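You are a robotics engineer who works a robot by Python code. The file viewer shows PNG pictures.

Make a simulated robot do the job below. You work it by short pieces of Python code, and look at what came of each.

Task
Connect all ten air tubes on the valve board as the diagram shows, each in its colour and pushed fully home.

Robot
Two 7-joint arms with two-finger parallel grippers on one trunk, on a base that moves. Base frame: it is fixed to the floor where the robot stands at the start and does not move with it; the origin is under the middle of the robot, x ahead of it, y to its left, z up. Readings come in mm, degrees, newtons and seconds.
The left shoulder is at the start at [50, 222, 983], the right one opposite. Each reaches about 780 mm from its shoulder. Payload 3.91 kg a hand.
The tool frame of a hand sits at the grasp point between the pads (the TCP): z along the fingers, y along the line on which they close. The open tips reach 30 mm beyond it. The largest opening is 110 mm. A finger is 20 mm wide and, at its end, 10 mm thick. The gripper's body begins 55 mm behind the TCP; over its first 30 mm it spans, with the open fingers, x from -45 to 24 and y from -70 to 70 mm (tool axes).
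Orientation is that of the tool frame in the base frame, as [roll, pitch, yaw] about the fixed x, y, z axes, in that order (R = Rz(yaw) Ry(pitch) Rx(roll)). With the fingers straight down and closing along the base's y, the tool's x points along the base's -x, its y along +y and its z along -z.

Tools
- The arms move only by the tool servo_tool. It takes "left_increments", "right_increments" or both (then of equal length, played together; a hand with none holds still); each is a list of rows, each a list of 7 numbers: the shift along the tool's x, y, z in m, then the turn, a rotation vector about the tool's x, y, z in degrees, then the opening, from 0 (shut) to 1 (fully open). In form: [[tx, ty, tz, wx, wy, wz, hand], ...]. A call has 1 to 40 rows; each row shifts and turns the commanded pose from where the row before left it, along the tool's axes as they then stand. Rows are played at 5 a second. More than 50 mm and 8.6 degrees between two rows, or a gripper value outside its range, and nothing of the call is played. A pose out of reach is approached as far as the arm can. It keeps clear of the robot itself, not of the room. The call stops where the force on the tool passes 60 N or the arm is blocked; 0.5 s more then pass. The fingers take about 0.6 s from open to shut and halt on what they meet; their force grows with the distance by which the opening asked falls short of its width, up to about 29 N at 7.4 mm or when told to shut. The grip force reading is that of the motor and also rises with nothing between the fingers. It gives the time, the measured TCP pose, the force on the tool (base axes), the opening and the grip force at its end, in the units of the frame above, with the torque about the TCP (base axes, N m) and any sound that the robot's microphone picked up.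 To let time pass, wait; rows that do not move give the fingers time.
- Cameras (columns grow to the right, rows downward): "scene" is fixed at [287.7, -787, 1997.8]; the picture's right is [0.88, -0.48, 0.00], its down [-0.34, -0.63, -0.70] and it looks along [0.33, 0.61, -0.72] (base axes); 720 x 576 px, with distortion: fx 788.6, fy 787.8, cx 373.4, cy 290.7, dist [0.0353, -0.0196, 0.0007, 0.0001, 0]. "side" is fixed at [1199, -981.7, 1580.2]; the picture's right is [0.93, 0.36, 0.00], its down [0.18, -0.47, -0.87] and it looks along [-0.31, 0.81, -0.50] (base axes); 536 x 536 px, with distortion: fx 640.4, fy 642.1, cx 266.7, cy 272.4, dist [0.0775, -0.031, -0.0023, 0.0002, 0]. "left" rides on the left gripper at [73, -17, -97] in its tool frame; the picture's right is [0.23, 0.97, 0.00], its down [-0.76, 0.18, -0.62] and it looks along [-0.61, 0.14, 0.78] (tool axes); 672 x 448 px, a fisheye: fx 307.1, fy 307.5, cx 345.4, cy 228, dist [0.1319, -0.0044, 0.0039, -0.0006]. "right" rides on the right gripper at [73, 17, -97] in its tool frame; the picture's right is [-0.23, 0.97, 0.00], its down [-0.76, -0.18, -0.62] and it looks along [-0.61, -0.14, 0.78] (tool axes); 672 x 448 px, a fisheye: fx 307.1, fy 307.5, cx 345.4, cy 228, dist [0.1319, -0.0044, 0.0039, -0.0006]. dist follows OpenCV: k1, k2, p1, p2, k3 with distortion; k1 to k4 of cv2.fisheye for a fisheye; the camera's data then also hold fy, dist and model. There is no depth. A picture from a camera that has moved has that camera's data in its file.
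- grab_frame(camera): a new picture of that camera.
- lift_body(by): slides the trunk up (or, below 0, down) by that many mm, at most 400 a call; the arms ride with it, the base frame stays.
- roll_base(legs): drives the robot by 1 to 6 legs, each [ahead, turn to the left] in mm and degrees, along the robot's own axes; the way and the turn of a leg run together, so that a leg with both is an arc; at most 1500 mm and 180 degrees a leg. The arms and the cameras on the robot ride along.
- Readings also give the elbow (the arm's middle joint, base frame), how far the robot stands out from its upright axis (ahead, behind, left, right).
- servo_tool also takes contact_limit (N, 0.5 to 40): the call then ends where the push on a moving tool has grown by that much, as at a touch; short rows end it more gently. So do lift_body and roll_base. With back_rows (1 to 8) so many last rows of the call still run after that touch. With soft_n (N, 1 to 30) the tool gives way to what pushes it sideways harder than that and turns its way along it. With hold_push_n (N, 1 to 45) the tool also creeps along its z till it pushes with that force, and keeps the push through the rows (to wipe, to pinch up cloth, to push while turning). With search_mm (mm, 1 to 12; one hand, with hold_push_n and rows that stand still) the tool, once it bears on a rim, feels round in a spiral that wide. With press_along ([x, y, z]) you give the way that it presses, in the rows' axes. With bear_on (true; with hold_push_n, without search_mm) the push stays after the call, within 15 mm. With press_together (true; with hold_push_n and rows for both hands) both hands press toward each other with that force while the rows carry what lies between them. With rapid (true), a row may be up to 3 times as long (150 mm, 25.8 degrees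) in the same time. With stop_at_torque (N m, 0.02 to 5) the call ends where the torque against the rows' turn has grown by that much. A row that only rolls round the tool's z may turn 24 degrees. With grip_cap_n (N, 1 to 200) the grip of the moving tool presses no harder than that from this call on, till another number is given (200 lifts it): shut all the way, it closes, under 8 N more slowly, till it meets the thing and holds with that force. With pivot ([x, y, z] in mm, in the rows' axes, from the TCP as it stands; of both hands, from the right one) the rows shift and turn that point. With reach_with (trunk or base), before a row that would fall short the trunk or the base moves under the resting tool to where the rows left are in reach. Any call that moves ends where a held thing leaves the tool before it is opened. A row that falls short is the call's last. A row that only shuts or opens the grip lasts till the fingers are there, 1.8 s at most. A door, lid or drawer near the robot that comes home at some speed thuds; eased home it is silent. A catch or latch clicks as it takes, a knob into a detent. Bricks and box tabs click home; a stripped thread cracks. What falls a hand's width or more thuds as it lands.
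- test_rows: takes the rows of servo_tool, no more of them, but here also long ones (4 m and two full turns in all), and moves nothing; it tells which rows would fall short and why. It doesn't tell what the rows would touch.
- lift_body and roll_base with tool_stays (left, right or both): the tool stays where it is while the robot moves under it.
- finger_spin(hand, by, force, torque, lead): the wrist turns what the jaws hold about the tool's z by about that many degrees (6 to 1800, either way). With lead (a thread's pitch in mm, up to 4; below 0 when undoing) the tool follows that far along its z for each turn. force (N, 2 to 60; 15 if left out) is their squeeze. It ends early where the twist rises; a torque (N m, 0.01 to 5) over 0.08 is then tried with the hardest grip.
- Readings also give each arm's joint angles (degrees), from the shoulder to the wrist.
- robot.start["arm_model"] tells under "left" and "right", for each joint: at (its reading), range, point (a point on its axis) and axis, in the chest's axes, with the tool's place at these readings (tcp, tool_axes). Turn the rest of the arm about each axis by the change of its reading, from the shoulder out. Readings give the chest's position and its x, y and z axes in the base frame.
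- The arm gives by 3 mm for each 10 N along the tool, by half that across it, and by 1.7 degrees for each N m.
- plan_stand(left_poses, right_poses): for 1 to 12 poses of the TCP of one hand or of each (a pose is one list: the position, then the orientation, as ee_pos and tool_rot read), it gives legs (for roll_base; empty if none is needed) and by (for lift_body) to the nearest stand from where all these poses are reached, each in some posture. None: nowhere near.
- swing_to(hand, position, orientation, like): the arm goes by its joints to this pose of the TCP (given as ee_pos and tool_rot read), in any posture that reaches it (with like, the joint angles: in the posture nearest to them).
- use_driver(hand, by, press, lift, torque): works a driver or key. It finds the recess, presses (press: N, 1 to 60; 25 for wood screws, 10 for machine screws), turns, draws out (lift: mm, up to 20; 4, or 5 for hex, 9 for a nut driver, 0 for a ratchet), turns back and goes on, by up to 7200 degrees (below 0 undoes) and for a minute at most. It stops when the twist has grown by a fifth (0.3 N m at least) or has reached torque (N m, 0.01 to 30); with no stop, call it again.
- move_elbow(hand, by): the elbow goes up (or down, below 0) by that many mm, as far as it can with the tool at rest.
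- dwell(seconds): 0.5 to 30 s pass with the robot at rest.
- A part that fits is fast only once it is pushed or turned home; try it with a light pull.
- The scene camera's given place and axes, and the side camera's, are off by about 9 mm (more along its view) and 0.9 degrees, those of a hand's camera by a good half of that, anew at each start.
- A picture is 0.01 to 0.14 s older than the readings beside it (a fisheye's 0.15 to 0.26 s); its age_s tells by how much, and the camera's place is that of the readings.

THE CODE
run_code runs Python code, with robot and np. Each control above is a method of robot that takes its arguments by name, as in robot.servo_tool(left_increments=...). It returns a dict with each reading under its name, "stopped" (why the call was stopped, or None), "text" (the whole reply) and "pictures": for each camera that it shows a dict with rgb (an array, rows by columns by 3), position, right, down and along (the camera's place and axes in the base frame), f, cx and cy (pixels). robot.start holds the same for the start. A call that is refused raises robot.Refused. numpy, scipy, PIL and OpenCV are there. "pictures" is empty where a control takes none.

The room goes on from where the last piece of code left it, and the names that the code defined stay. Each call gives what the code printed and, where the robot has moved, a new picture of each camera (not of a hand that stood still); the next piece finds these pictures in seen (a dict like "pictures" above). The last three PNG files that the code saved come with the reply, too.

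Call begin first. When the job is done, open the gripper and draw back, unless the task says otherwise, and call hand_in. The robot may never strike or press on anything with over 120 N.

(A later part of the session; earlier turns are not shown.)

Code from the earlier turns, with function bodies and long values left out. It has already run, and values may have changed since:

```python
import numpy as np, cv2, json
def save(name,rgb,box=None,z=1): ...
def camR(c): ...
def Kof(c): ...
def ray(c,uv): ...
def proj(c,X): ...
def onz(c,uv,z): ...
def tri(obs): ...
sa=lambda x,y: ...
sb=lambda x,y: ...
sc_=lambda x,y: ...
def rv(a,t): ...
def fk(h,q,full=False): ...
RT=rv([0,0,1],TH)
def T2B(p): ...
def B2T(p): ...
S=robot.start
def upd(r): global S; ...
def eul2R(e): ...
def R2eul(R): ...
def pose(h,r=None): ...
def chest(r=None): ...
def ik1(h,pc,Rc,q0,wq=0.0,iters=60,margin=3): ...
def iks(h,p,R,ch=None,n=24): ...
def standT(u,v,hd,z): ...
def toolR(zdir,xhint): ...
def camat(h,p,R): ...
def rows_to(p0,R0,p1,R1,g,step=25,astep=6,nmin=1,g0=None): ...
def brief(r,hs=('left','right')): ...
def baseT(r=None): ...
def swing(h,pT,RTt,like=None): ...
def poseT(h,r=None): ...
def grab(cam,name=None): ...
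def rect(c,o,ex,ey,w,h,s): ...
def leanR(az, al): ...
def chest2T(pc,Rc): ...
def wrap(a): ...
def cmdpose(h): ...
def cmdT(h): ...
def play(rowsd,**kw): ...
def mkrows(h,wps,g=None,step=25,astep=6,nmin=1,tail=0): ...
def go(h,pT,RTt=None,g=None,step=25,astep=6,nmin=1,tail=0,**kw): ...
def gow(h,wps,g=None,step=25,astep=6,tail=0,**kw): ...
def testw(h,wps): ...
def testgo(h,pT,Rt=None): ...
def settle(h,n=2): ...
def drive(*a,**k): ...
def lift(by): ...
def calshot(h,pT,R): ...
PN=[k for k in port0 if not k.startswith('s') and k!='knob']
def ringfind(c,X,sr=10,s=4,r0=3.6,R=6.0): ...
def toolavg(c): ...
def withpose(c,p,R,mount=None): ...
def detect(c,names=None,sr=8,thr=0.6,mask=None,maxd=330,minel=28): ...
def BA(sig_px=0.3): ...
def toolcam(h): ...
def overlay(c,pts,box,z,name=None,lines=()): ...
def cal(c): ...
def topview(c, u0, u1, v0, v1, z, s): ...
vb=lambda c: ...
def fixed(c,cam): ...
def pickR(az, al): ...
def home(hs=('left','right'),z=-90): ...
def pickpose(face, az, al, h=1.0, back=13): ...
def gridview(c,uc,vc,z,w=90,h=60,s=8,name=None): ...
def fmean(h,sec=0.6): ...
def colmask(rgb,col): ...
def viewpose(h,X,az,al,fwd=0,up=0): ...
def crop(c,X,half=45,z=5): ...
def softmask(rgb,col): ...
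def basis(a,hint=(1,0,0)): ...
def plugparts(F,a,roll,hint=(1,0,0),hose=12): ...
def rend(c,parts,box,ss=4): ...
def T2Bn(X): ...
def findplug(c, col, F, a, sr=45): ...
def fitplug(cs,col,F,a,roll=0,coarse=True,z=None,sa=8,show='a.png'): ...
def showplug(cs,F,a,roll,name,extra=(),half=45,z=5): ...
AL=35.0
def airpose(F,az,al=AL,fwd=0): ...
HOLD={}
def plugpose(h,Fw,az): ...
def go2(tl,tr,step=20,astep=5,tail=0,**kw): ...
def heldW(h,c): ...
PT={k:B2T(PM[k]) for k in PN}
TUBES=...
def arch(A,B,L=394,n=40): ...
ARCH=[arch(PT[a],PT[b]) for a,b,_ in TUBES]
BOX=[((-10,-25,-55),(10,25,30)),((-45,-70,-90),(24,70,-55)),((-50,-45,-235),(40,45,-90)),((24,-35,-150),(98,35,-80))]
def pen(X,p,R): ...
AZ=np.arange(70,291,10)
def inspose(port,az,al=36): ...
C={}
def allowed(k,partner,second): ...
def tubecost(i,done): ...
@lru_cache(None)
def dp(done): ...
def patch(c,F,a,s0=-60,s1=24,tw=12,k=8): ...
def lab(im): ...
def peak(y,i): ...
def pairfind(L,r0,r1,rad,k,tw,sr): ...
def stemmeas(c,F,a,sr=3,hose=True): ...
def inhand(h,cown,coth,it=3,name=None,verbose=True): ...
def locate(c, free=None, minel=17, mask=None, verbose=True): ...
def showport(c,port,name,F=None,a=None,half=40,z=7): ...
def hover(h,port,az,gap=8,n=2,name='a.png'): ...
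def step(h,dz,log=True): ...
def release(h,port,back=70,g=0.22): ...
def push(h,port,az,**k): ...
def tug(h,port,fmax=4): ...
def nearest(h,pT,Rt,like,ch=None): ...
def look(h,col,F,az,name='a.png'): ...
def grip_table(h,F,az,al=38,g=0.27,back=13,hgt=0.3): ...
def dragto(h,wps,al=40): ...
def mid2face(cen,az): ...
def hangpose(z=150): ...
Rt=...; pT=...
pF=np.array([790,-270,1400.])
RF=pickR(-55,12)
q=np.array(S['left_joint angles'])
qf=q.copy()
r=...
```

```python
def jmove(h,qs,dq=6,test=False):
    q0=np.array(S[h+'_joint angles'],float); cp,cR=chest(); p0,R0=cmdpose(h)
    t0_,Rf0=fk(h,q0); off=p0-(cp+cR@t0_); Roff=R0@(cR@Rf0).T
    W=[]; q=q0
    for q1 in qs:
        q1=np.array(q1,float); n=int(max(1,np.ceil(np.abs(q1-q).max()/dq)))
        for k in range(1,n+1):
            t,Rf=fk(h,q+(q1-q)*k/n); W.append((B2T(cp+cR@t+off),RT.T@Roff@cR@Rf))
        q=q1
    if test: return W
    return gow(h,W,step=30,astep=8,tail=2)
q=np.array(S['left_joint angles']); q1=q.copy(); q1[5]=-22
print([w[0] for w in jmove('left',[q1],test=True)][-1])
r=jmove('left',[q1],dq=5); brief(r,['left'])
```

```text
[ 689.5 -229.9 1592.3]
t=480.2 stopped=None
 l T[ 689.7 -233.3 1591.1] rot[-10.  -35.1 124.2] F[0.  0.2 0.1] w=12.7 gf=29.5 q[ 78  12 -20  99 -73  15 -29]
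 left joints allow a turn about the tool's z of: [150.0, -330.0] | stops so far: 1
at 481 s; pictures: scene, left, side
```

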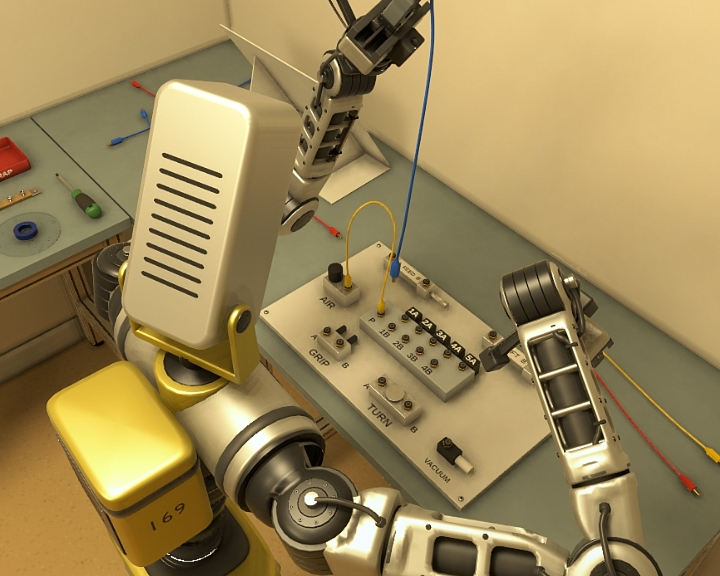

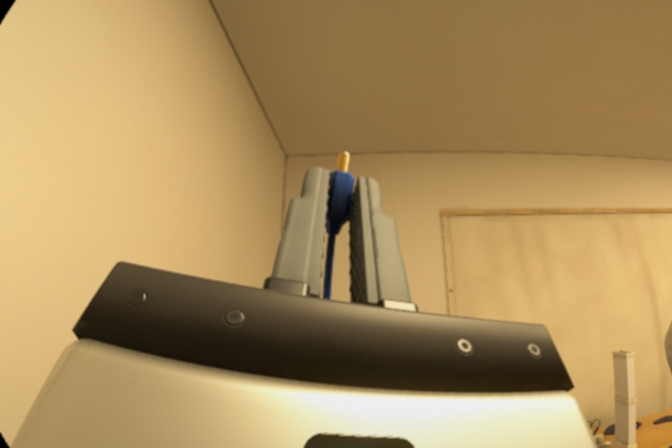

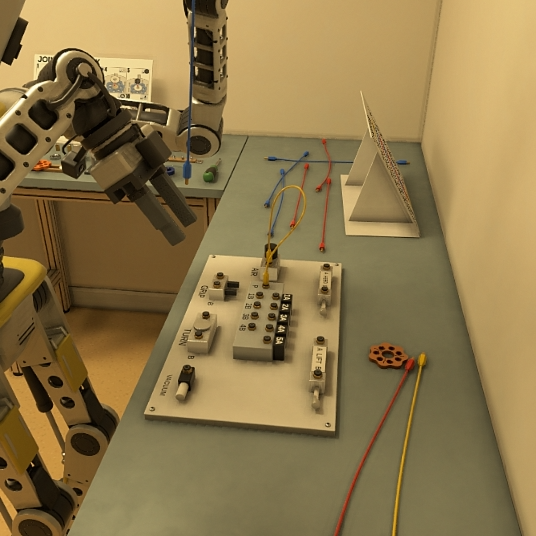

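```python
pT,Rt=cmdT('left'); q=np.array(S['left_joint angles'])
for like in([78,12,-20,99,107,-15,151],[101,37,-60,99,-96,-22,19]):
    try:
        r=swing('left',pT,Rt,like=like); brief(r,['left']); break
    except robot.Refused as e: print(like,e)
```

```text
[78, 12, -20, 99, 107, -15, 151] it found no way there; nothing moved
[101, 37, -60, 99, -96, -22, 19] it found no way there; nothing moved
at 484 s; pictures: scene, side
```

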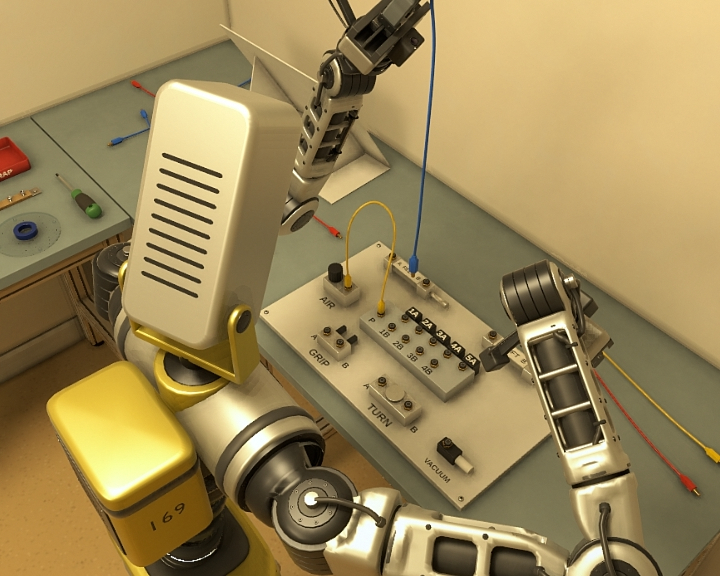

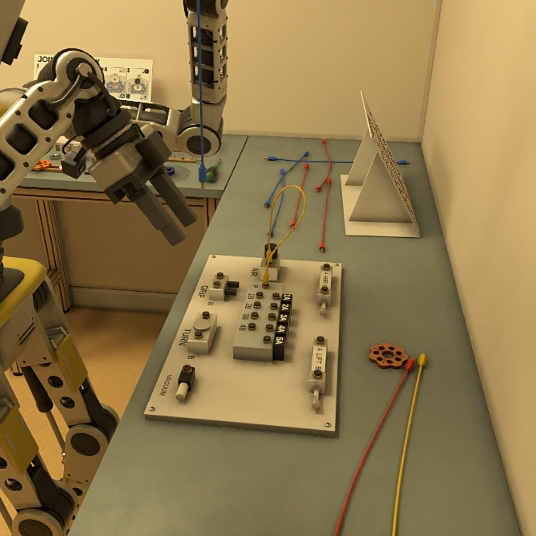

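```python
for i in range(3):
    r=upd(robot.move_elbow(hand='left',by=60)); print(B2T(r['left_elbow']),r['left_joint angles'],r['stopped'],[l for l in r['text'].split('\n') if 'elbow' in l and not l.startswith(('left_','right_'))])
```

```text
[ 621.4   56.4 1222.4] [87.7, 27.6, -39.5, 99.3, 47.3, 7.7, -135.6] None []
[ 590.8  101.9 1277.6] [103.0, 38.1, -62.6, 99.3, 86.0, 23.7, -160.8] None []
[ 550.6  119.3 1340.3] [121.4, 41.9, -87.5, 99.3, 97.5, 38.9, -159.8] None []
at 489 s; pictures: scene, side
```

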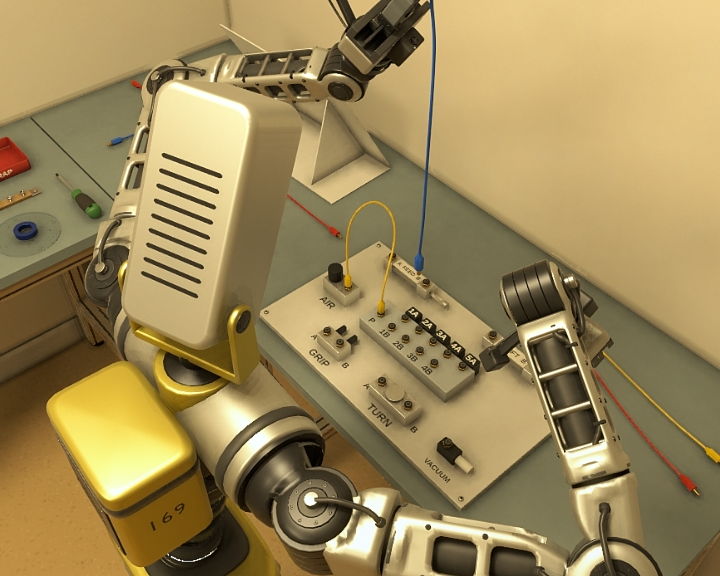

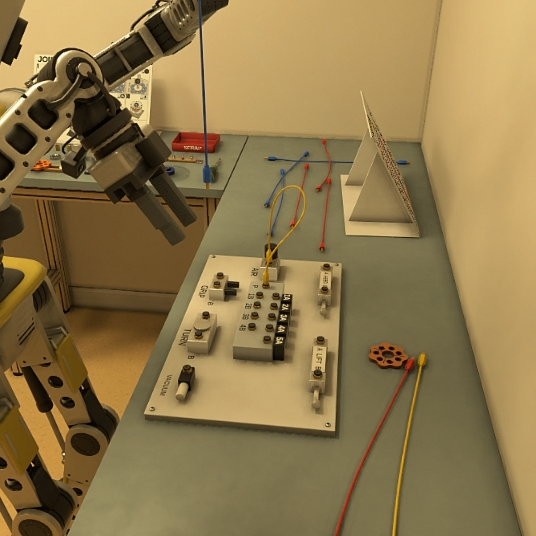

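```python
q=np.array(S['left_joint angles']); q1=q.copy(); q1[6]=-125; q2=q1.copy(); q2[5]=-50
r=jmove('left',[q1],dq=7); brief(r,['left'])
q=np.array(S['left_joint angles']); q2=q.copy(); q2[5]=-50
print(jmove('left',[q2],test=True)[-1][0])
r=jmove('left',[q2],dq=7.5); brief(r,['left'])
```

```text
t=490.9 stopped=None
 l T[ 690.4 -232.4 1593. ] rot[ 15.2 -33.7  81.5] F[ 0.  -0.2 -0.1] w=12.7 gf=29.8 q[ 120   42  -85   99   97   37 -125]
 left joints allow a turn about the tool's z of: [50.0, -290.0] | stops so far: 1
[ 795.  -243.3 1353.1]
t=494.1 stopped=None
 l T[ 796.2 -246.1 1349.8] rot[132.9 -48.3  21. ] F[-0.4 -0.1 -0.2] w=12.6 gf=28.8 q[ 162   23 -147  100    2   19   -2]
 left joints allow a turn about the tool's z of: [220.0, -170.0] | stops so far: 1
at 494 s; pictures: scene, left, side
```

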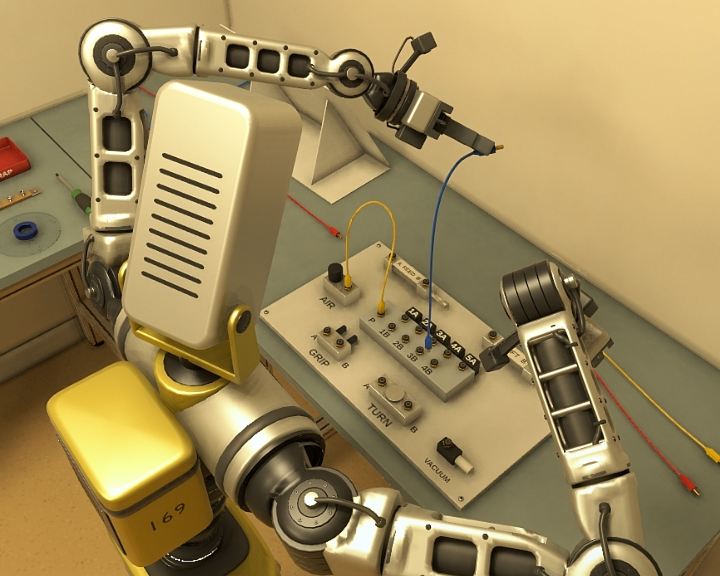

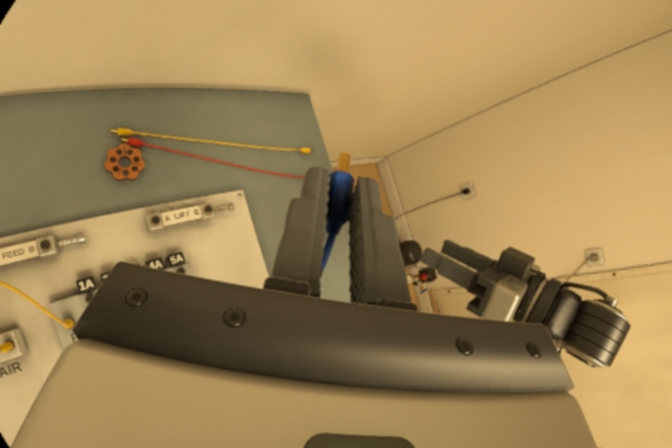

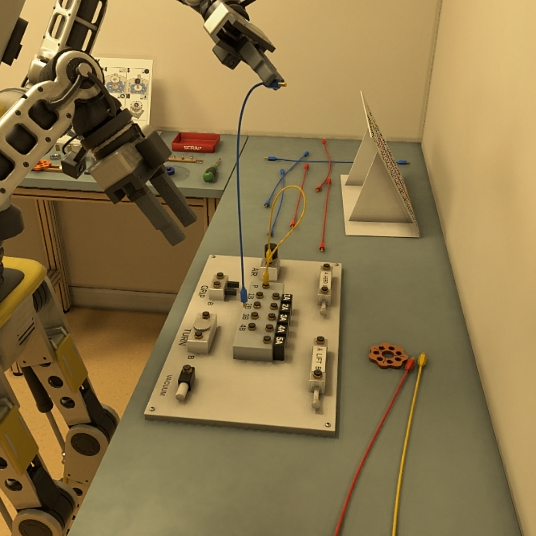

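```python
A1=(np.array([760,-230,1360.]),pickR(-70,50))
r=go('left',*A1,step=15); brief(r,['left'])
r=upd(robot.move_elbow(hand='left',by=-40)); print(r['left_joint angles'])
W=[(np.array([720,-220,1350.]),leanR(-140,0)),(np.array([700,-220,1350.]),leanR(160,20))]
print(testw('left',W))
r=gow('left',W,step=15,astep=4,tail=2); brief(r,['left'])
upd(robot.dwell(seconds=8))
```

```text
t=497.4 stopped=None
 l T[ 760.9 -231.1 1359.3] rot[179.9 -40.  -56. ] F[-0.5  0.1  0.7] w=12.6 gf=29.3 q[ 144   30 -117   79  -29   67  -26]
 left joints allow a turn about the tool's z of: [160.0, -220.0] | stops so far: 1
[133.1, 33.3, -98.7, 79.2, -44.6, 73.1, -17.4]
every row is in reach
t=507.3 stopped=None
 l T[ 700.7 -221.8 1348.1] rot[179.9  20.2 174. ] F[ 0.2  0.1 -0.3] w=12.6 gf=29.4 q[ 136   26  -90   87  -63   97 -132]
 left joints allow a turn about the tool's z of: [40.0, -330.0] | stops so far: 1
at 516 s; pictures: scene, left, side
```

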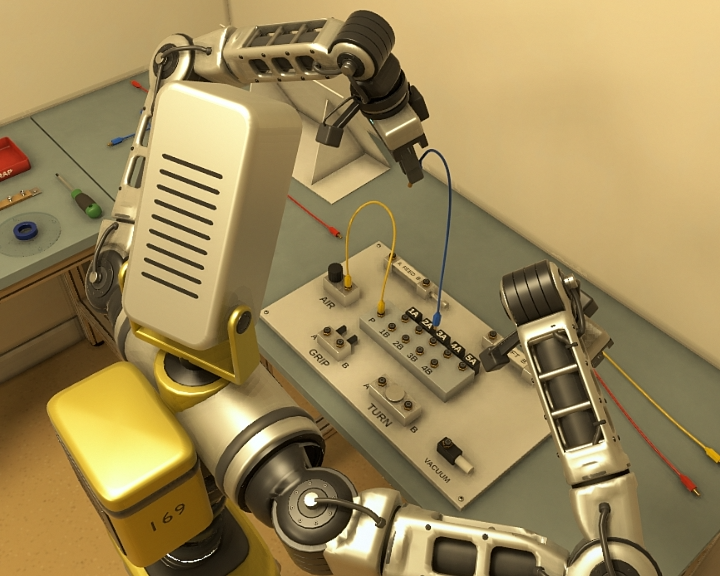

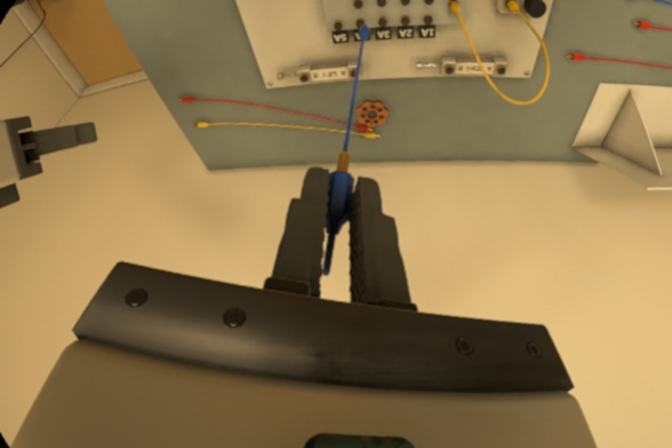

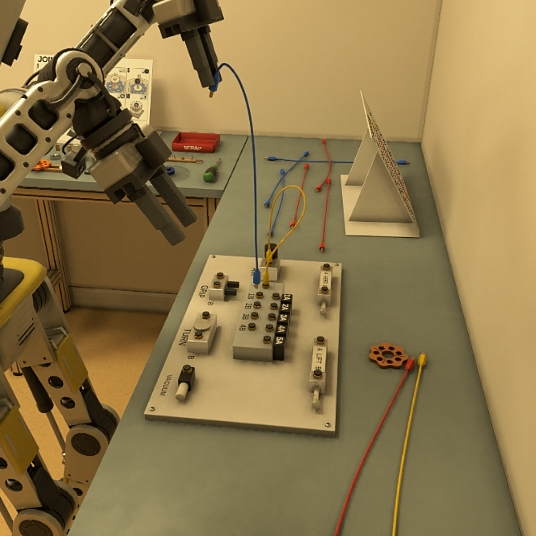

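```python
s1,d1=fixed(seen['scene'],'scene'),fixed(seen['side'],'side')
X,e=tri([(s1,(437,319)),(d1,(256.5,275))]); hang=B2T(X); pl,Rl=cmdT('left'); print(hang,e,hang-pl)
def airgrab(col,hang,B,h='right',name='a.png',do=True):
    V=[]; sg=1 if h=='right' else -1
    for i,az in enumerate((B-45*sg,B)):
        p,R=viewpose(h,hang,az,AL,fwd=45,up=22)
        if i==0:
            d=np.array([np.cos(np.radians(az)),np.sin(np.radians(az)),0])
            r=gow(h,[(p+d*50+[0,0,30],R),(p,R)],g=0.6,tail=2)
        else: r=go(h,p,R,g=0.6,step=15,tail=2)
        if r['short'] or r['stopped']: brief(r,[h]); return None
        upd(robot.dwell(seconds=2.5)); V.append(cal(grab(h)))
    F,a,roll,cost=fitplug(V,col,hang+[0,0,-12],[0,0,-1],show=name); print(' hanging',F,np.round(a,3).tolist(),'cost %.0f'%cost,'vs guess',F-hang+[0,0,12])
    if cost>260 or a[2]>-0.97: return None
    p0,R=airpose(F,B,fwd=25); p1,R=airpose(F,B)
    r=gow(h,[(p0,R),(p1,R)],g=0.36,step=10,tail=3); upd(robot.dwell(seconds=0.6)); c=cal(grab(h))
    F2,a2,roll,cost=fitplug(V[:1]+[c],col,F,a,coarse=False,show=name); Ft=c['Ra'].T@(T2B(F2)-c['pa']); print(' in tool',Ft,'cost %.0f'%cost)
    if abs(Ft[1])>5 or np.linalg.norm(Ft[[0,2]]-[6.9,34.1])>6: return None
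    r=go(h,*cmdT(h),g=0.0,tail=6); at=c['Ra'].T@T2B(a2); at[1]=0; at/=np.linalg.norm(at)
    HOLD[h]=dict(F=np.array([Ft[0],0.3,Ft[2]]),a=at); print(' w',r[h+'_gripper_width'],r[h+'_grip_force'])
    return 9<r[h+'_gripper_width']<15
ok=airgrab('blue',hang,250); print(ok)
```

```text
[ 781.5 -235.6  979.1] [1.8384087966485827, 1.8384087966485647] [  81.5  -15.6 -370.9]
 hanging [ 782.6 -233.3  961.5] [0.013, 0.044, -0.999] cost 104 vs guess [ 1.2  2.3 -5.7]
 in tool [ 8.9  2.5 33.7] cost 160
 w 11.5 28.8
True
at 531 s; pictures: scene, right, side, a.png
```

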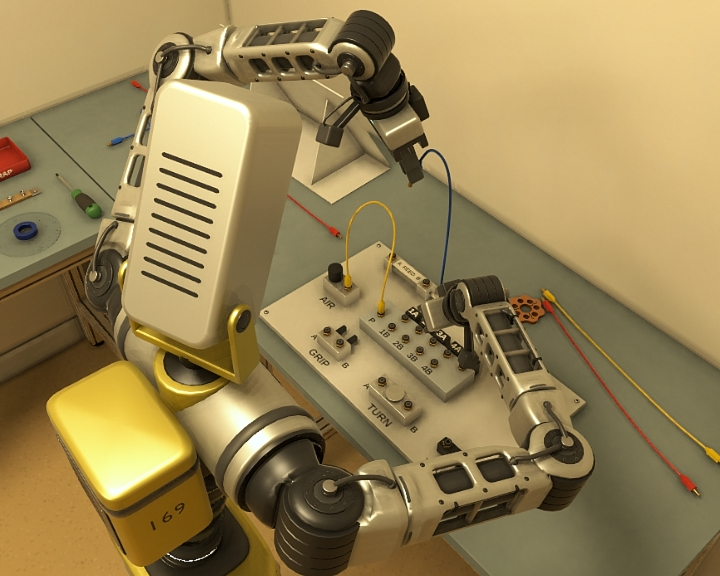

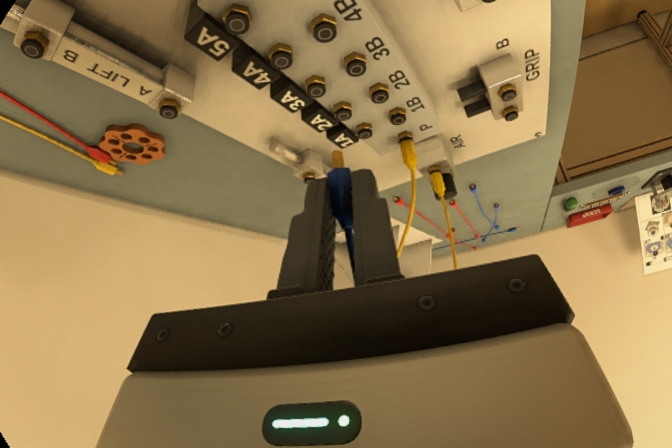

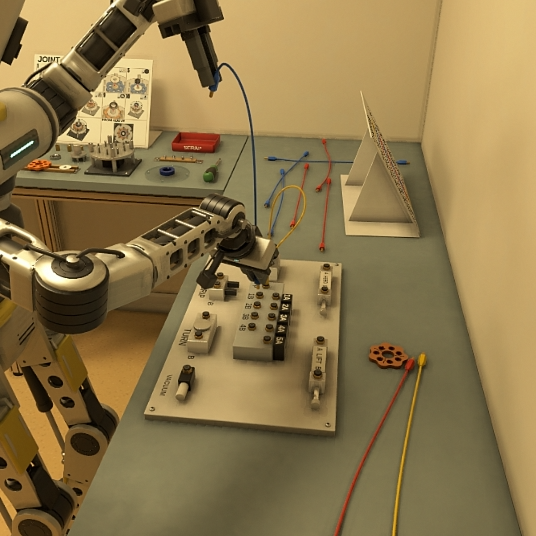

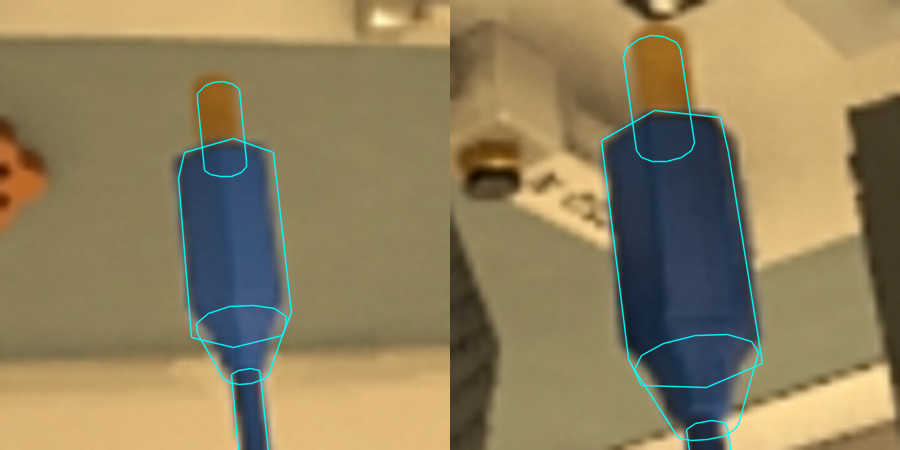

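```python
def mutual(cen,name='a.png',yaw=0):
    cen=np.array(cen,float); w=np.array([-np.sin(np.radians(yaw)),np.cos(np.radians(yaw)),0])
    tl=plugpose('left',cen+70*w,138+yaw); tr=plugpose('right',cen-70*w,222+yaw)
    pl,Rl=cmdT('left'); mid=(np.array([tl[0][0],tl[0][1],max(pl[2]-70,tl[0][2])]),tl[1])
    r=go2(mid,tr,step=18)
    if r['short'] or r['stopped']: brief(r); return False
    r=go('left',*tl,step=18,tail=3); brief(r)
    if r['short'] or r['stopped']: return False
    return measure(name)
def measure(name='a.png'):
    upd(robot.dwell(seconds=1)); cl,cr=cal(grab('left')),cal(grab('right'))
    i1=inhand('left',cl,[cr]); i2=inhand('right',cr,[cl]); save(name,np.hstack([i1,i2]),None,0.8); return True
mutual([720,-290,1060])
```

```text
t=536.5 stopped=None
 l T[ 704.2 -209.3 1091. ] rot[180.   38.  152.2] F[-0.2  0.1  0.3] w=12.6 gf=28.6 q[ 107   50 -102  130 -109   56 -131]
 r T[ 714.7 -366.6 1092.1] rot[-179.9   30.9 -123.9] F[-0.2  0.   0.1] w=11.5 gf=28.7 q[ 91  44 -82 120  78 -71  34]
 left joints allow a turn about the tool's z of: [60.0, -310.0] | stops so far: 1
left F [4.46, 0.38, 38.45] alpha 37.8 [[0.01, 4.83, 0.08], [-0.07, 4.57, -0.4, -0.05, 2.75]]
right F [9.73, 0.4, 32.89] alpha 33.2 [[0.01, 4.99, 0.07], [0.05, 4.06, -0.55, 0.07, 3.42]]
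at 538 s; pictures: scene, right, left, side, a.png
```

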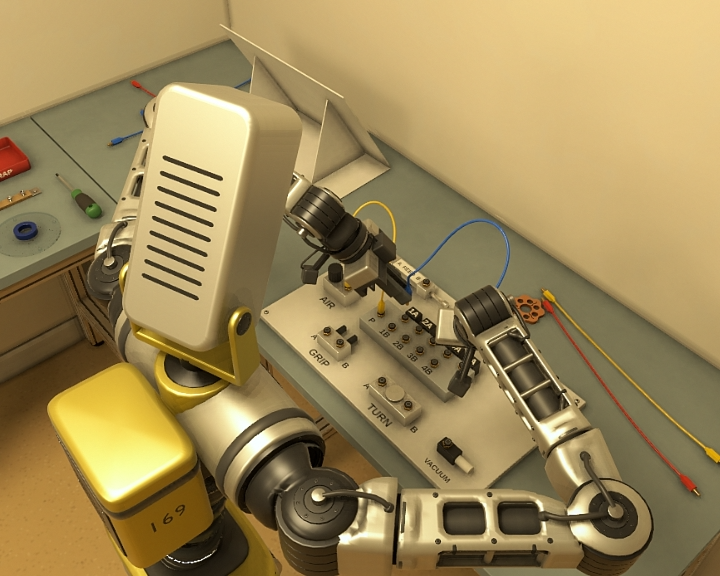

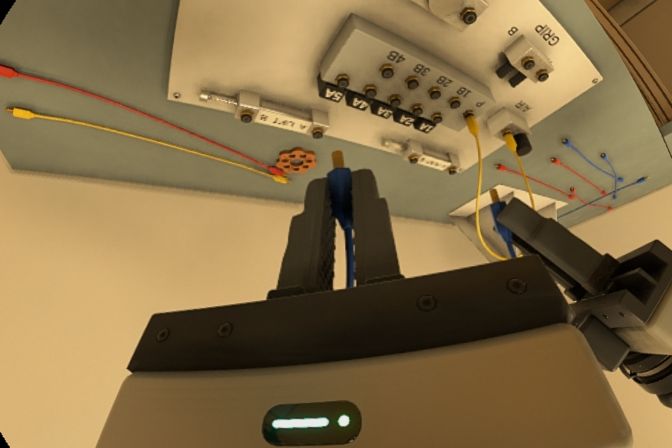

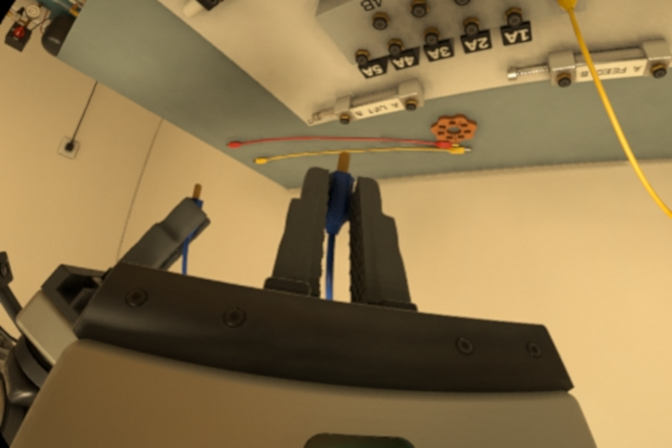

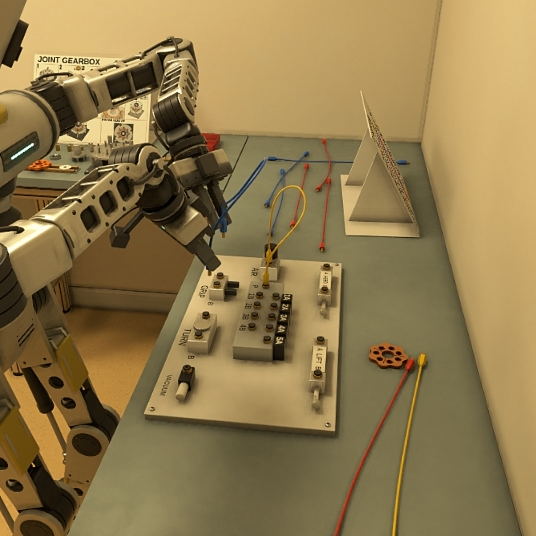

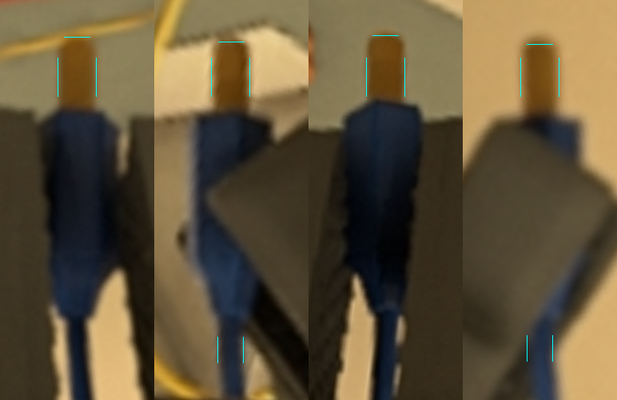

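```python
def approach(h,port,az,other=None,pre=70):
    p2,R=plugpose(h,PT[port]+[0,0,20],az); p1=p2-R[:,2]*pre+[0,0,25]
    if other is not None:
        r=go2(other,(p1,R),step=18) if h=='right' else go2((p1,R),other,step=18)
    else: r=go(h,p1,R,step=18)
    if r['short'] or r['stopped']: brief(r); return False
    r=gow(h,[(p2+[0,0,15],R),(p2,R)],step=6,tail=3,contact_limit=5)
    if r['short'] or r['stopped']: brief(r); return False
    return True
def insert(h,port,az,g=0.2,back=90,names=('a.png','b.png')):
    c,F,a=hover(h,port,az,gap=8,n=2,name=None); i1=showport(c,port,None,F,a,half=36,z=5)
    ok=push(h,port,az)
    if not ok:
        c=cal(grab(h)); F,a=heldW(h,c); save(names[0],np.hstack([i1,showport(c,port,None,F,a,half=36,z=5)])); return False
    ok=tug(h,port)
    if not ok: print('tug doubtful'); return False
    c=release(h,port,back=back,g=g); save(names[0],np.hstack([i1,showport(c,port,None,half=36,z=5)])); return True
ok=approach('right','LIFTA',215,other=plugpose('left',[760,-150,1080],145))
if ok: print(insert('right','LIFTA',215))
```

```text
locate [-0.35, -0.08, -0.64, 0.0, 0.03, -0.07] {'1A': 0.1, '2A': 0.1, '3A': 0.1, 'LIFTA': 0.1, 'LIFTB': 0.1}
 err [-1.65, -0.17, -0.11] axis [-0.0, 0.005, -1.0] stem t 0.11 ds 0.46 w 5.0
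 locate [0.17, -1.12, -0.19, 0.03, 0.03, -0.08] {'1A': 0.1, '2A': 0.1, '3A': 0.1, 'LIFTA': 0.1, 'LIFTB': 0.1}
 err [-0.36, 1.48, -0.31] axis [-0.0, 0.005, -1.0] stem t 0.06 ds 3.01 w 5.1
 push LIFTA 13.6:-0 12.3:1 10.7:1 9.4:4 7.3:3 6.8:4 6.3:6 6.0:8 5.6:9 4.7:11 1.2:9*snap -0.9:9 -1.0:12 -1.1:13 -1.2:16 | F [-2.1 -2.  15.9] e [-0.7 -0.  -1.2] w 11.0
 tug [-1.   2.6 -5. ] face-port [-0.6 -0.1 -1. ]
t=571.3 stopped=None
 r T[ 859.7 -301.3  988.8] rot[-179.8   33.3 -130.8] F[ 0.2 -0.1  0. ] w=22.2 gf=0.1 q[ 80  20 -87  80  66 -57  27]
 right joints allow a turn about the tool's z of: [190.0, -200.0] | stops so far: 1
True
at 571 s; pictures: scene, right, left, side, a.png
```

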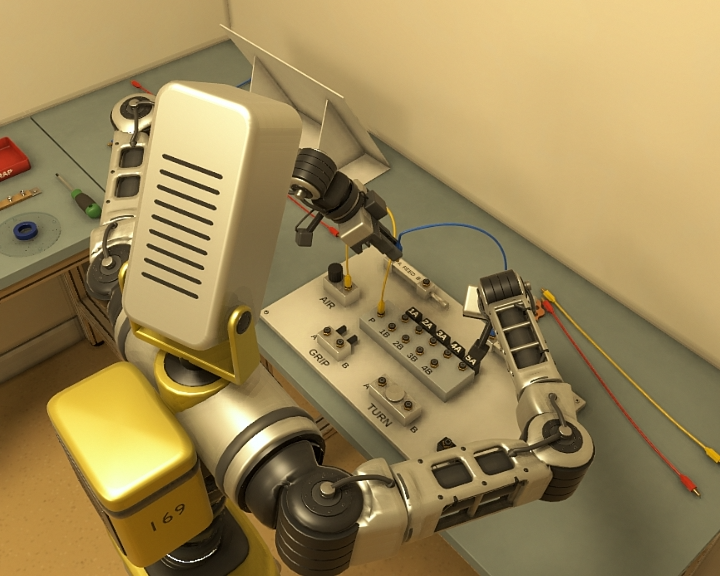

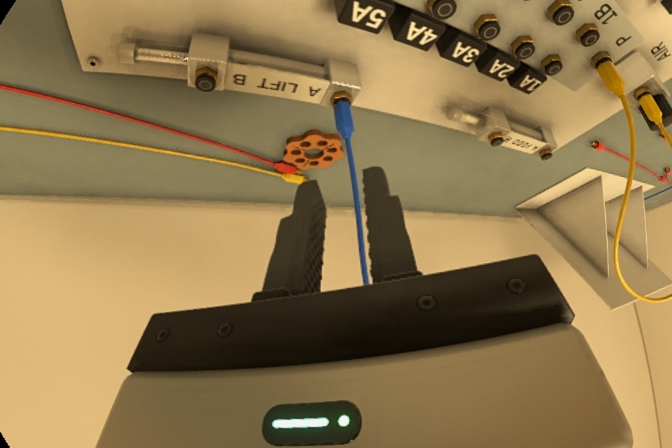

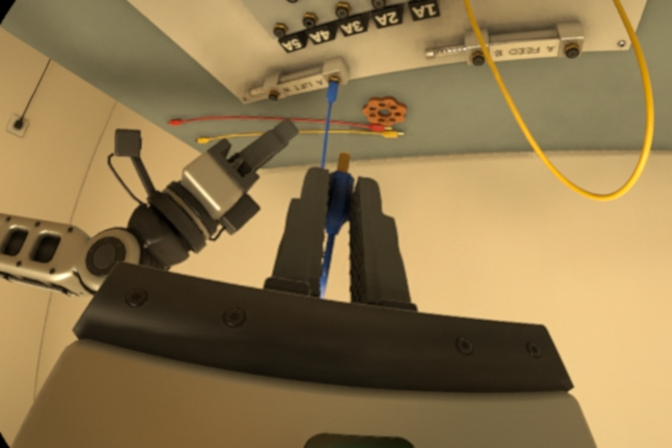

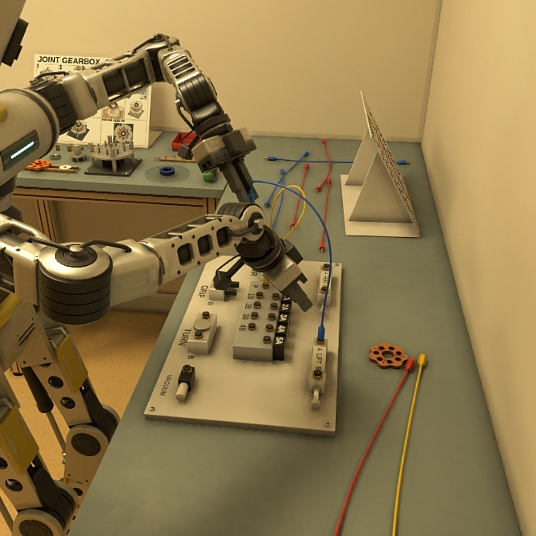

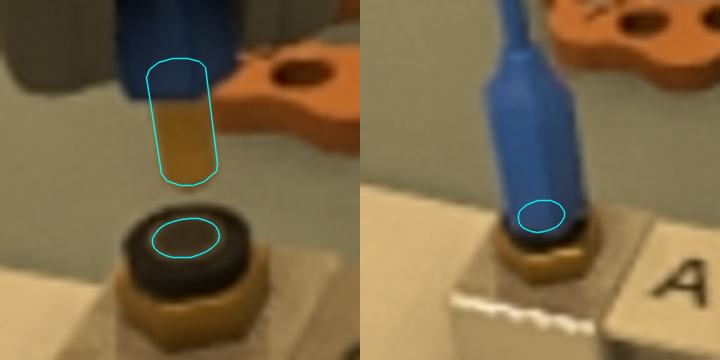

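```python
def aside(h,pT=None,az=None):
    p,R=cmdT(h)
    if pT is None: pT=[680,-480,1130] if h=='right' else [680,100,1150]
    az=az or (200 if h=='right' else 160)
    r=gow(h,[(p-R[:,2]*70,R),(np.array(pT,float),leanR(az,35))],step=20,g=0.4)
    if r['short'] or r['stopped']: brief(r)
aside('right')
for az in(205,195):
    p2,R=plugpose('left',PT['1A']+[0,0,20],az); t=testw('left',[(p2-R[:,2]*70+[0,0,25],R),(p2,R),(p2-[0,0,28],R)]); print(az,t)
    if 'every' in t: break
if 'every' in t and approach('left','1A',az):
    brief(S,['left']); print(insert('left','1A',az))
```

```text
205 every row is in reach
t=582.4 stopped=None
 l T[ 790.1 -141.9  926.6] rot[ 180.    37.8 -141.1] F[-0.1 -0.2 -0.1] w=12.6 gf=28.8 q[  86   30 -113  104 -137   80  -64]
 left joints allow a turn about the tool's z of: [120.0, -260.0] | stops so far: 1
 locate [0.08, -0.65, -0.14, -0.05, -0.03, 0.05] {'1B': 0.1, '2B': 0.2, '3B': 0.1, '1A': 0.1, '2A': 0.1, '3A': 0.0, '4A': 0.1}
 err [-0.21, 2.67, 0.5] axis [0.001, -0.002, -1.0] stem t 0.10 ds -0.15 w 4.8
 locate [0.14, -0.36, 0.49, -0.1, -0.06, 0.01] {'1B': 0.2, '2B': 0.2, '3B': 0.1, '1A': 0.0, '2A': 0.1, '3A': 0.0, '4A': 0.1}
 err [0.48, -0.62, 0.41] axis [0.001, -0.002, -1.0] stem t 0.10 ds 0.08 w 4.8
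 push 1A 11.9:-0 10.1:1 9.5:3 8.1:5 6.6:4 5.5:5 5.9:7 4.2:9 3.7:12 0.3:9*snap 1.5:9 1.1:11 1.1:14 1.1:18 | F [ 1.2  0.5 17.6] e [0.3 1.1 1.1] w 12.6
 tug [ 4.3 -2.6 -5. ] face-port [-0.   0.9 -0.3]
t=610.5 stopped=None
 l T[ 738.8 -161.8  986.3] rot[-180.    38.  -141.1] F[-0.1 -0.1  0.5] w=22.4 gf=0.0 q[  92   30 -109  118 -131   92  -60]
 left joints allow a turn about the tool's z of: [130.0, -260.0] | stops so far: 1
True
at 610 s; pictures: scene, right, left, side, a.png
```

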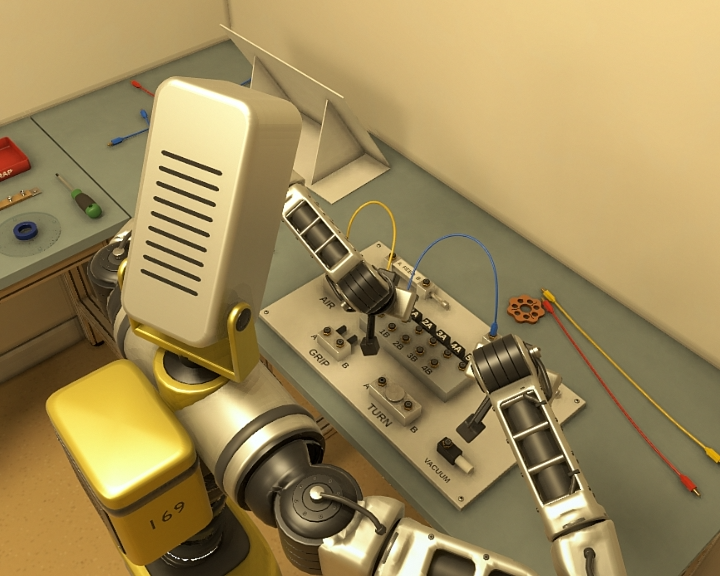

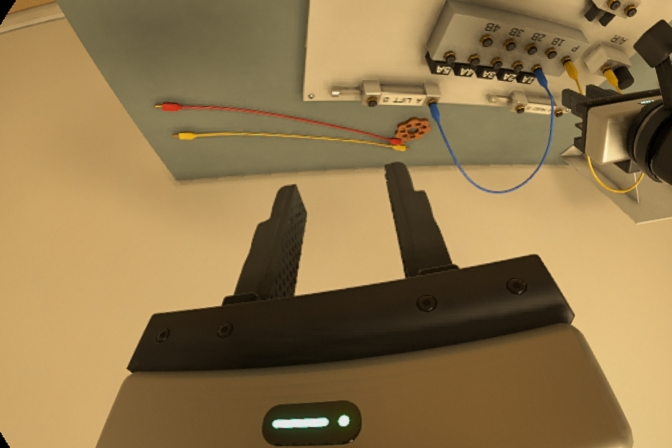

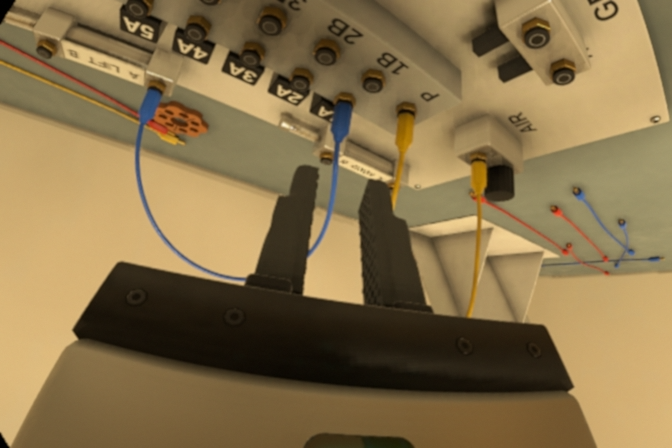

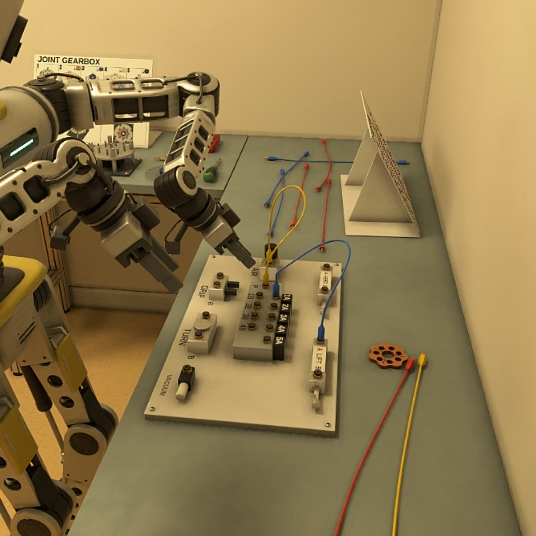

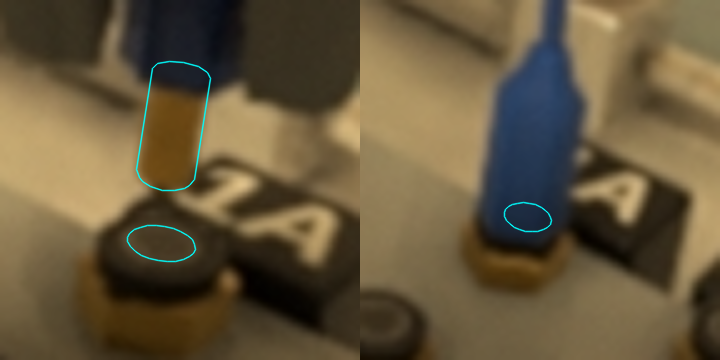

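```python
s1,d1=fixed(seen['scene'],'scene'),fixed(seen['side'],'side'); cr=cal(dict(seen['right'],cam='right',p=pose('right')[0],R=pose('right')[1]))
def leanarch(i,deg):
    a,b,_=TUBES[i]; A=arch(PT[a],PT[b]); w=PT[b]-PT[a]; w[2]=0; w/=np.linalg.norm(w); n=np.array([w[1],-w[0],0]); n*=np.sign(n[0]) if abs(n[0])>0.1 else 1
    z0=min(PT[a][2],PT[b][2])+31; hh=A[:,2]-z0; H=hh.max(); th=np.radians(deg)*np.clip(hh/H,0,1)**0.6
    return np.c_[A[:,:2],z0+hh*np.cos(th)]+np.outer(hh*np.sin(th),n)
def fitlean(i,cams):
    col=TUBES[i][2]; DT=[cv2.distanceTransform((softmask(c['rgb'],col)<0.25).astype(np.uint8),cv2.DIST_L2,3) for c in cams]; out=[]
    for deg in range(-80,81,4):
        A=T2Bn(leanarch(i,deg)); v=0
        for c,D in zip(cams,DT):
            uv=np.clip(np.round(proj(c,A)).astype(int),0,[D.shape[1]-1,D.shape[0]-1]); v+=np.minimum(D[uv[:,1],uv[:,0]],12).mean()
        out.append((v,deg))
    return min(out)
for i in(0,1):
    v,deg=fitlean(i,[s1,d1]); ARCH[i]=leanarch(i,deg); print(i,v,deg,ARCH[i][20])
def build():
    global C
    C={}
    for k in PN:
        for az in AZ:
            p,R=inspose(k,az); row=[]
            for (a,b,_),A in zip(TUBES,ARCH):
                offs=([0,0,0],[0,0,25],-R[:,2]*70+[0,0,10],-R[:,2]*140+[0,0,10])
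                v=np.maximum.reduce([pen(A,p+o,R) for o in offs])
                PL=np.vstack([PT[x]+np.c_[np.zeros((4,2)),[8,16,24,31]] for x in(a,b) if x!=k])
                q=(PL-p)@R; hard=0
                for lo,hi in [((-10,-16,10),(10,16,30)),((-10,-26,-55),(10,26,10))]+BOX[1:]:
                    dd=np.linalg.norm(np.maximum(0,np.maximum(np.array(lo)-q,q-np.array(hi))),axis=1).min(); hard=max(hard,max(0,8-dd))
                row.append(v.max()+v.sum()/20+30*hard)
            C[k,az]=np.array(row)
def tubecost(i,done):
    a,b,_=TUBES[i]; best=None; m=np.array([(done>>j)&1 for j in range(10)])
    for f,s_ in((a,b),(b,a)):
        def opt(k,o,sec):
            lf=PT[k][1]>PT[o][1]; zs=[z for z in allowed(k,o,sec) if (z<=215 if lf else z>=150)]
            return min([(C[k,z]@m+0.02*abs(z-(160 if lf else 200)),z) for z in zs] or [(999,0)])
        c1,c2=opt(f,s_,0),opt(s_,f,1)
        if best is None or c1[0]+c2[0]<best[0]: best=(c1[0]+c2[0],(f,int(c1[1]),round(c1[0])),(s_,int(c2[1]),round(c2[0])))
    return best
build(); dp.cache_clear()
for i in range(2,10):
    t=tubecost(i,3); c,seq=dp(3|1<<i); print(round(t[0]+c),[t[1:]]+list(seq) if t[0]+c<60 else t[1:])
aside('left')
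pT,Rt=chest2T([440,230,-40],leanR(180,35))
try: r=swing('left',pT,Rt,like=[95,62,-80,127,72,-88,63]); brief(r,['left'])
except robot.Refused as e: print(e); brief(S,['left'])
```

```text
0 12.324924 8 [ 802.3  -34.1 1069.7]
1 5.3320055 40 [ 943.8 -147.8 1020.7]
32 [(('1B', 160, 0), ('LIFTB', 200, 0)), (('2A', 210, 3), ('GRIPA', 160, 0)), (('2B', 200, 0), ('GRIPB', 170, 0)), (('3B', 200, 0), ('FEEDB', 120, 1)), (('3A', 270, 15), ('FEEDA', 140, 0)), (('4A', 210, 0), ('TURNA', 160, 0)), (('4B', 210, 2), ('TURNB', 200, 0)), (('5A', 210, 10), ('VAC', 200, 0))]
20 [(('2A', 200, 0), ('GRIPA', 160, 0)), (('3B', 200, 0), ('FEEDB', 120, 1)), (('3A', 270, 1), ('FEEDA', 140, 0)), (('1B', 190, 5), ('LIFTB', 200, 0)), (('2B', 200, 0), ('GRIPB', 170, 0)), (('4A', 210, 0), ('TURNA', 160, 0)), (('4B', 210, 2), ('TURNB', 200, 0)), (('5A', 210, 10), ('VAC', 200, 0))]
42 [(('2B', 200, 0), ('GRIPB', 160, 0)), (('2A', 270, 1), ('GRIPA', 160, 0)), (('3B', 200, 0), ('FEEDB', 120, 1)), (('3A', 270, 1), ('FEEDA', 140, 0)), (('1B', 200, 26), ('LIFTB', 200, 0)), (('4A', 210, 0), ('TURNA', 160, 0)), (('4B', 210, 2), ('TURNB', 200, 0)), (('5A', 210, 10), ('VAC', 200, 0))]
37 [(('3A', 200, 0), ('FEEDA', 140, 0)), (('2A', 200, 0), ('GRIPA', 160, 0)), (('1B', 200, 1), ('LIFTB', 200, 0)), (('2B', 200, 0), ('GRIPB', 170, 0)), (('3B', 200, 0), ('FEEDB', 70, 23)), (('4A', 210, 0), ('TURNA', 160, 0)), (('4B', 210, 2), ('TURNB', 200, 0)), (('5A', 210, 10), ('VAC', 200, 0))]
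31 [(('3B', 200, 0), ('FEEDB', 120, 1)), (('2A', 290, 11), ('GRIPA', 160, 0)), (('3A', 270, 1), ('FEEDA', 140, 0)), (('1B', 190, 5), ('LIFTB', 200, 0)), (('2B', 200, 0), ('GRIPB', 170, 0)), (('4A', 210, 0), ('TURNA', 160, 0)), (('4B', 210, 2), ('TURNB', 200, 0)), (('5A', 210, 10), ('VAC', 200, 0))]
115 (('4A', 200, 0), ('TURNA', 160, 0))
57 [(('4B', 160, 0), ('TURNB', 200, 0)), (('2A', 180, 6), ('GRIPA', 160, 0)), (('3B', 170, 1), ('FEEDB', 120, 1)), (('3A', 290, 17), ('FEEDA', 140, 0)), (('1B', 190, 5), ('LIFTB', 200, 0)), (('2B', 190, 0), ('GRIPB', 170, 0)), (('4A', 280, 16), ('TURNA', 160, 0)), (('5A', 210, 10), ('VAC', 200, 0))]
56 [(('5A', 160, 0), ('VAC', 200, 0)), (('2A', 200, 0), ('GRIPA', 160, 0)), (('3A', 190, 0), ('FEEDA', 140, 0)), (('1B', 200, 1), ('LIFTB', 200, 0)), (('3B', 200, 0), ('FEEDB', 70, 23)), (('2B', 200, 0), ('GRIPB', 170, 0)), (('4A', 190, 16), ('TURNA', 160, 0)), (('4B', 200, 14), ('TURNB', 200, 0))]
t=619.6 stopped=None
 l T[ 736.1  -66.8 1172.5] rot[ 180.    35.2 -169. ] F[ 0.  -0.3 -0.2] w=44.5 gf=0.0 q[ 98  61 -73 126  76 -91  62]
 stops so far: 1
at 620 s; pictures: scene, left, side
```

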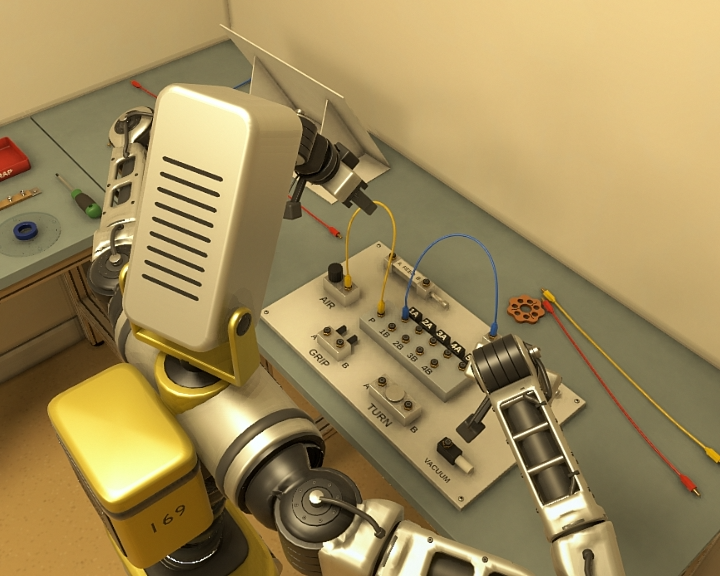

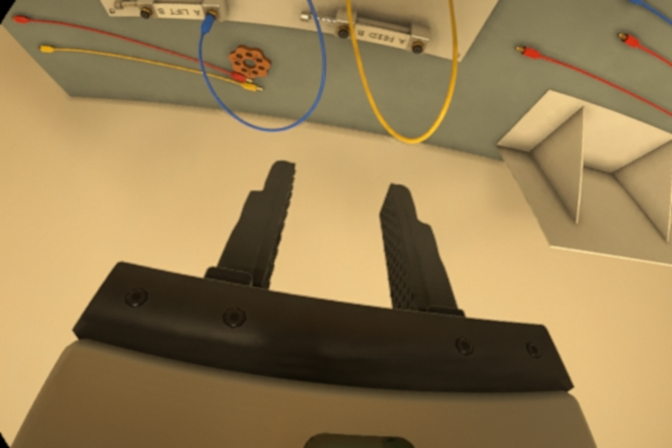

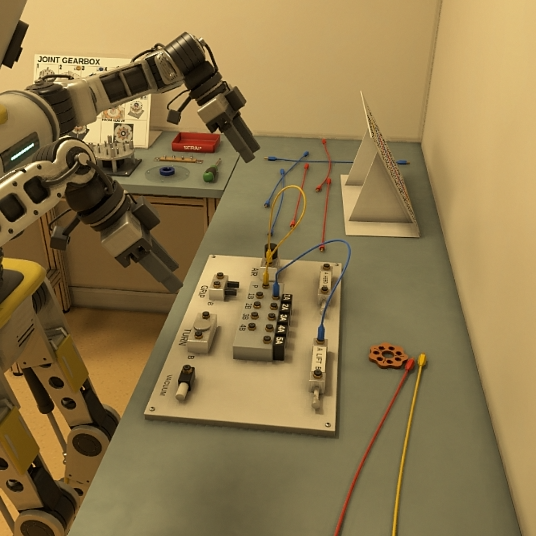

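```python
def tochest(z):
    dz=z-S['chest position'][2]
    if abs(dz)>12: lift(min(dz,S['trunk travel left (down, up)'][1]-2))
def prepick(col,face,az,stand=(285,185,0),cz=1150,name='a.png'):
    if stand is not None:
        r=home(z=-30); drive(*stand)
    p,R=pickpose(face,az,38,h=45); d=np.array([np.cos(np.radians(az)),np.sin(np.radians(az)),0])
    r=go('left',p-d*20+[0,0,170],R,g=0.45,step=25)
    if r['short'] or r['stopped']: brief(r); return None,None
    ph,Rh=cmdT('right'); go('right',ph+[0,0,S['chest position'][2]-cz],Rh); tochest(cz)
    r=go('left',p,R,step=20,tail=3); brief(r,['left'])
    if r['short'] or r['stopped']: return None,None
    return look('left',col,np.r_[face,826],az,name)
F,az=prepick('blue',np.array([719,413.]),-97)
```

```text
drive [[0.0, 92.0], [462.0, 0.0], [0.0, -90.0]] -> [308.7 174.2  -1.6] None
t=640.0 stopped=None
 l T[721.  442.6 893. ] rot[-180.   -52.1  -83.1] F[-0.5  0.8 -0.3] w=49.7 gf=0.0 q[ 60  70 -79  88 136 -70  84]
 left joints allow a turn about the tool's z of: [260.0, -90.0] | stops so far: 1
 face [720.2 412.6 826. ] az -94.2 cost 30
at 640 s; pictures: scene, right, left, side, a.png
```

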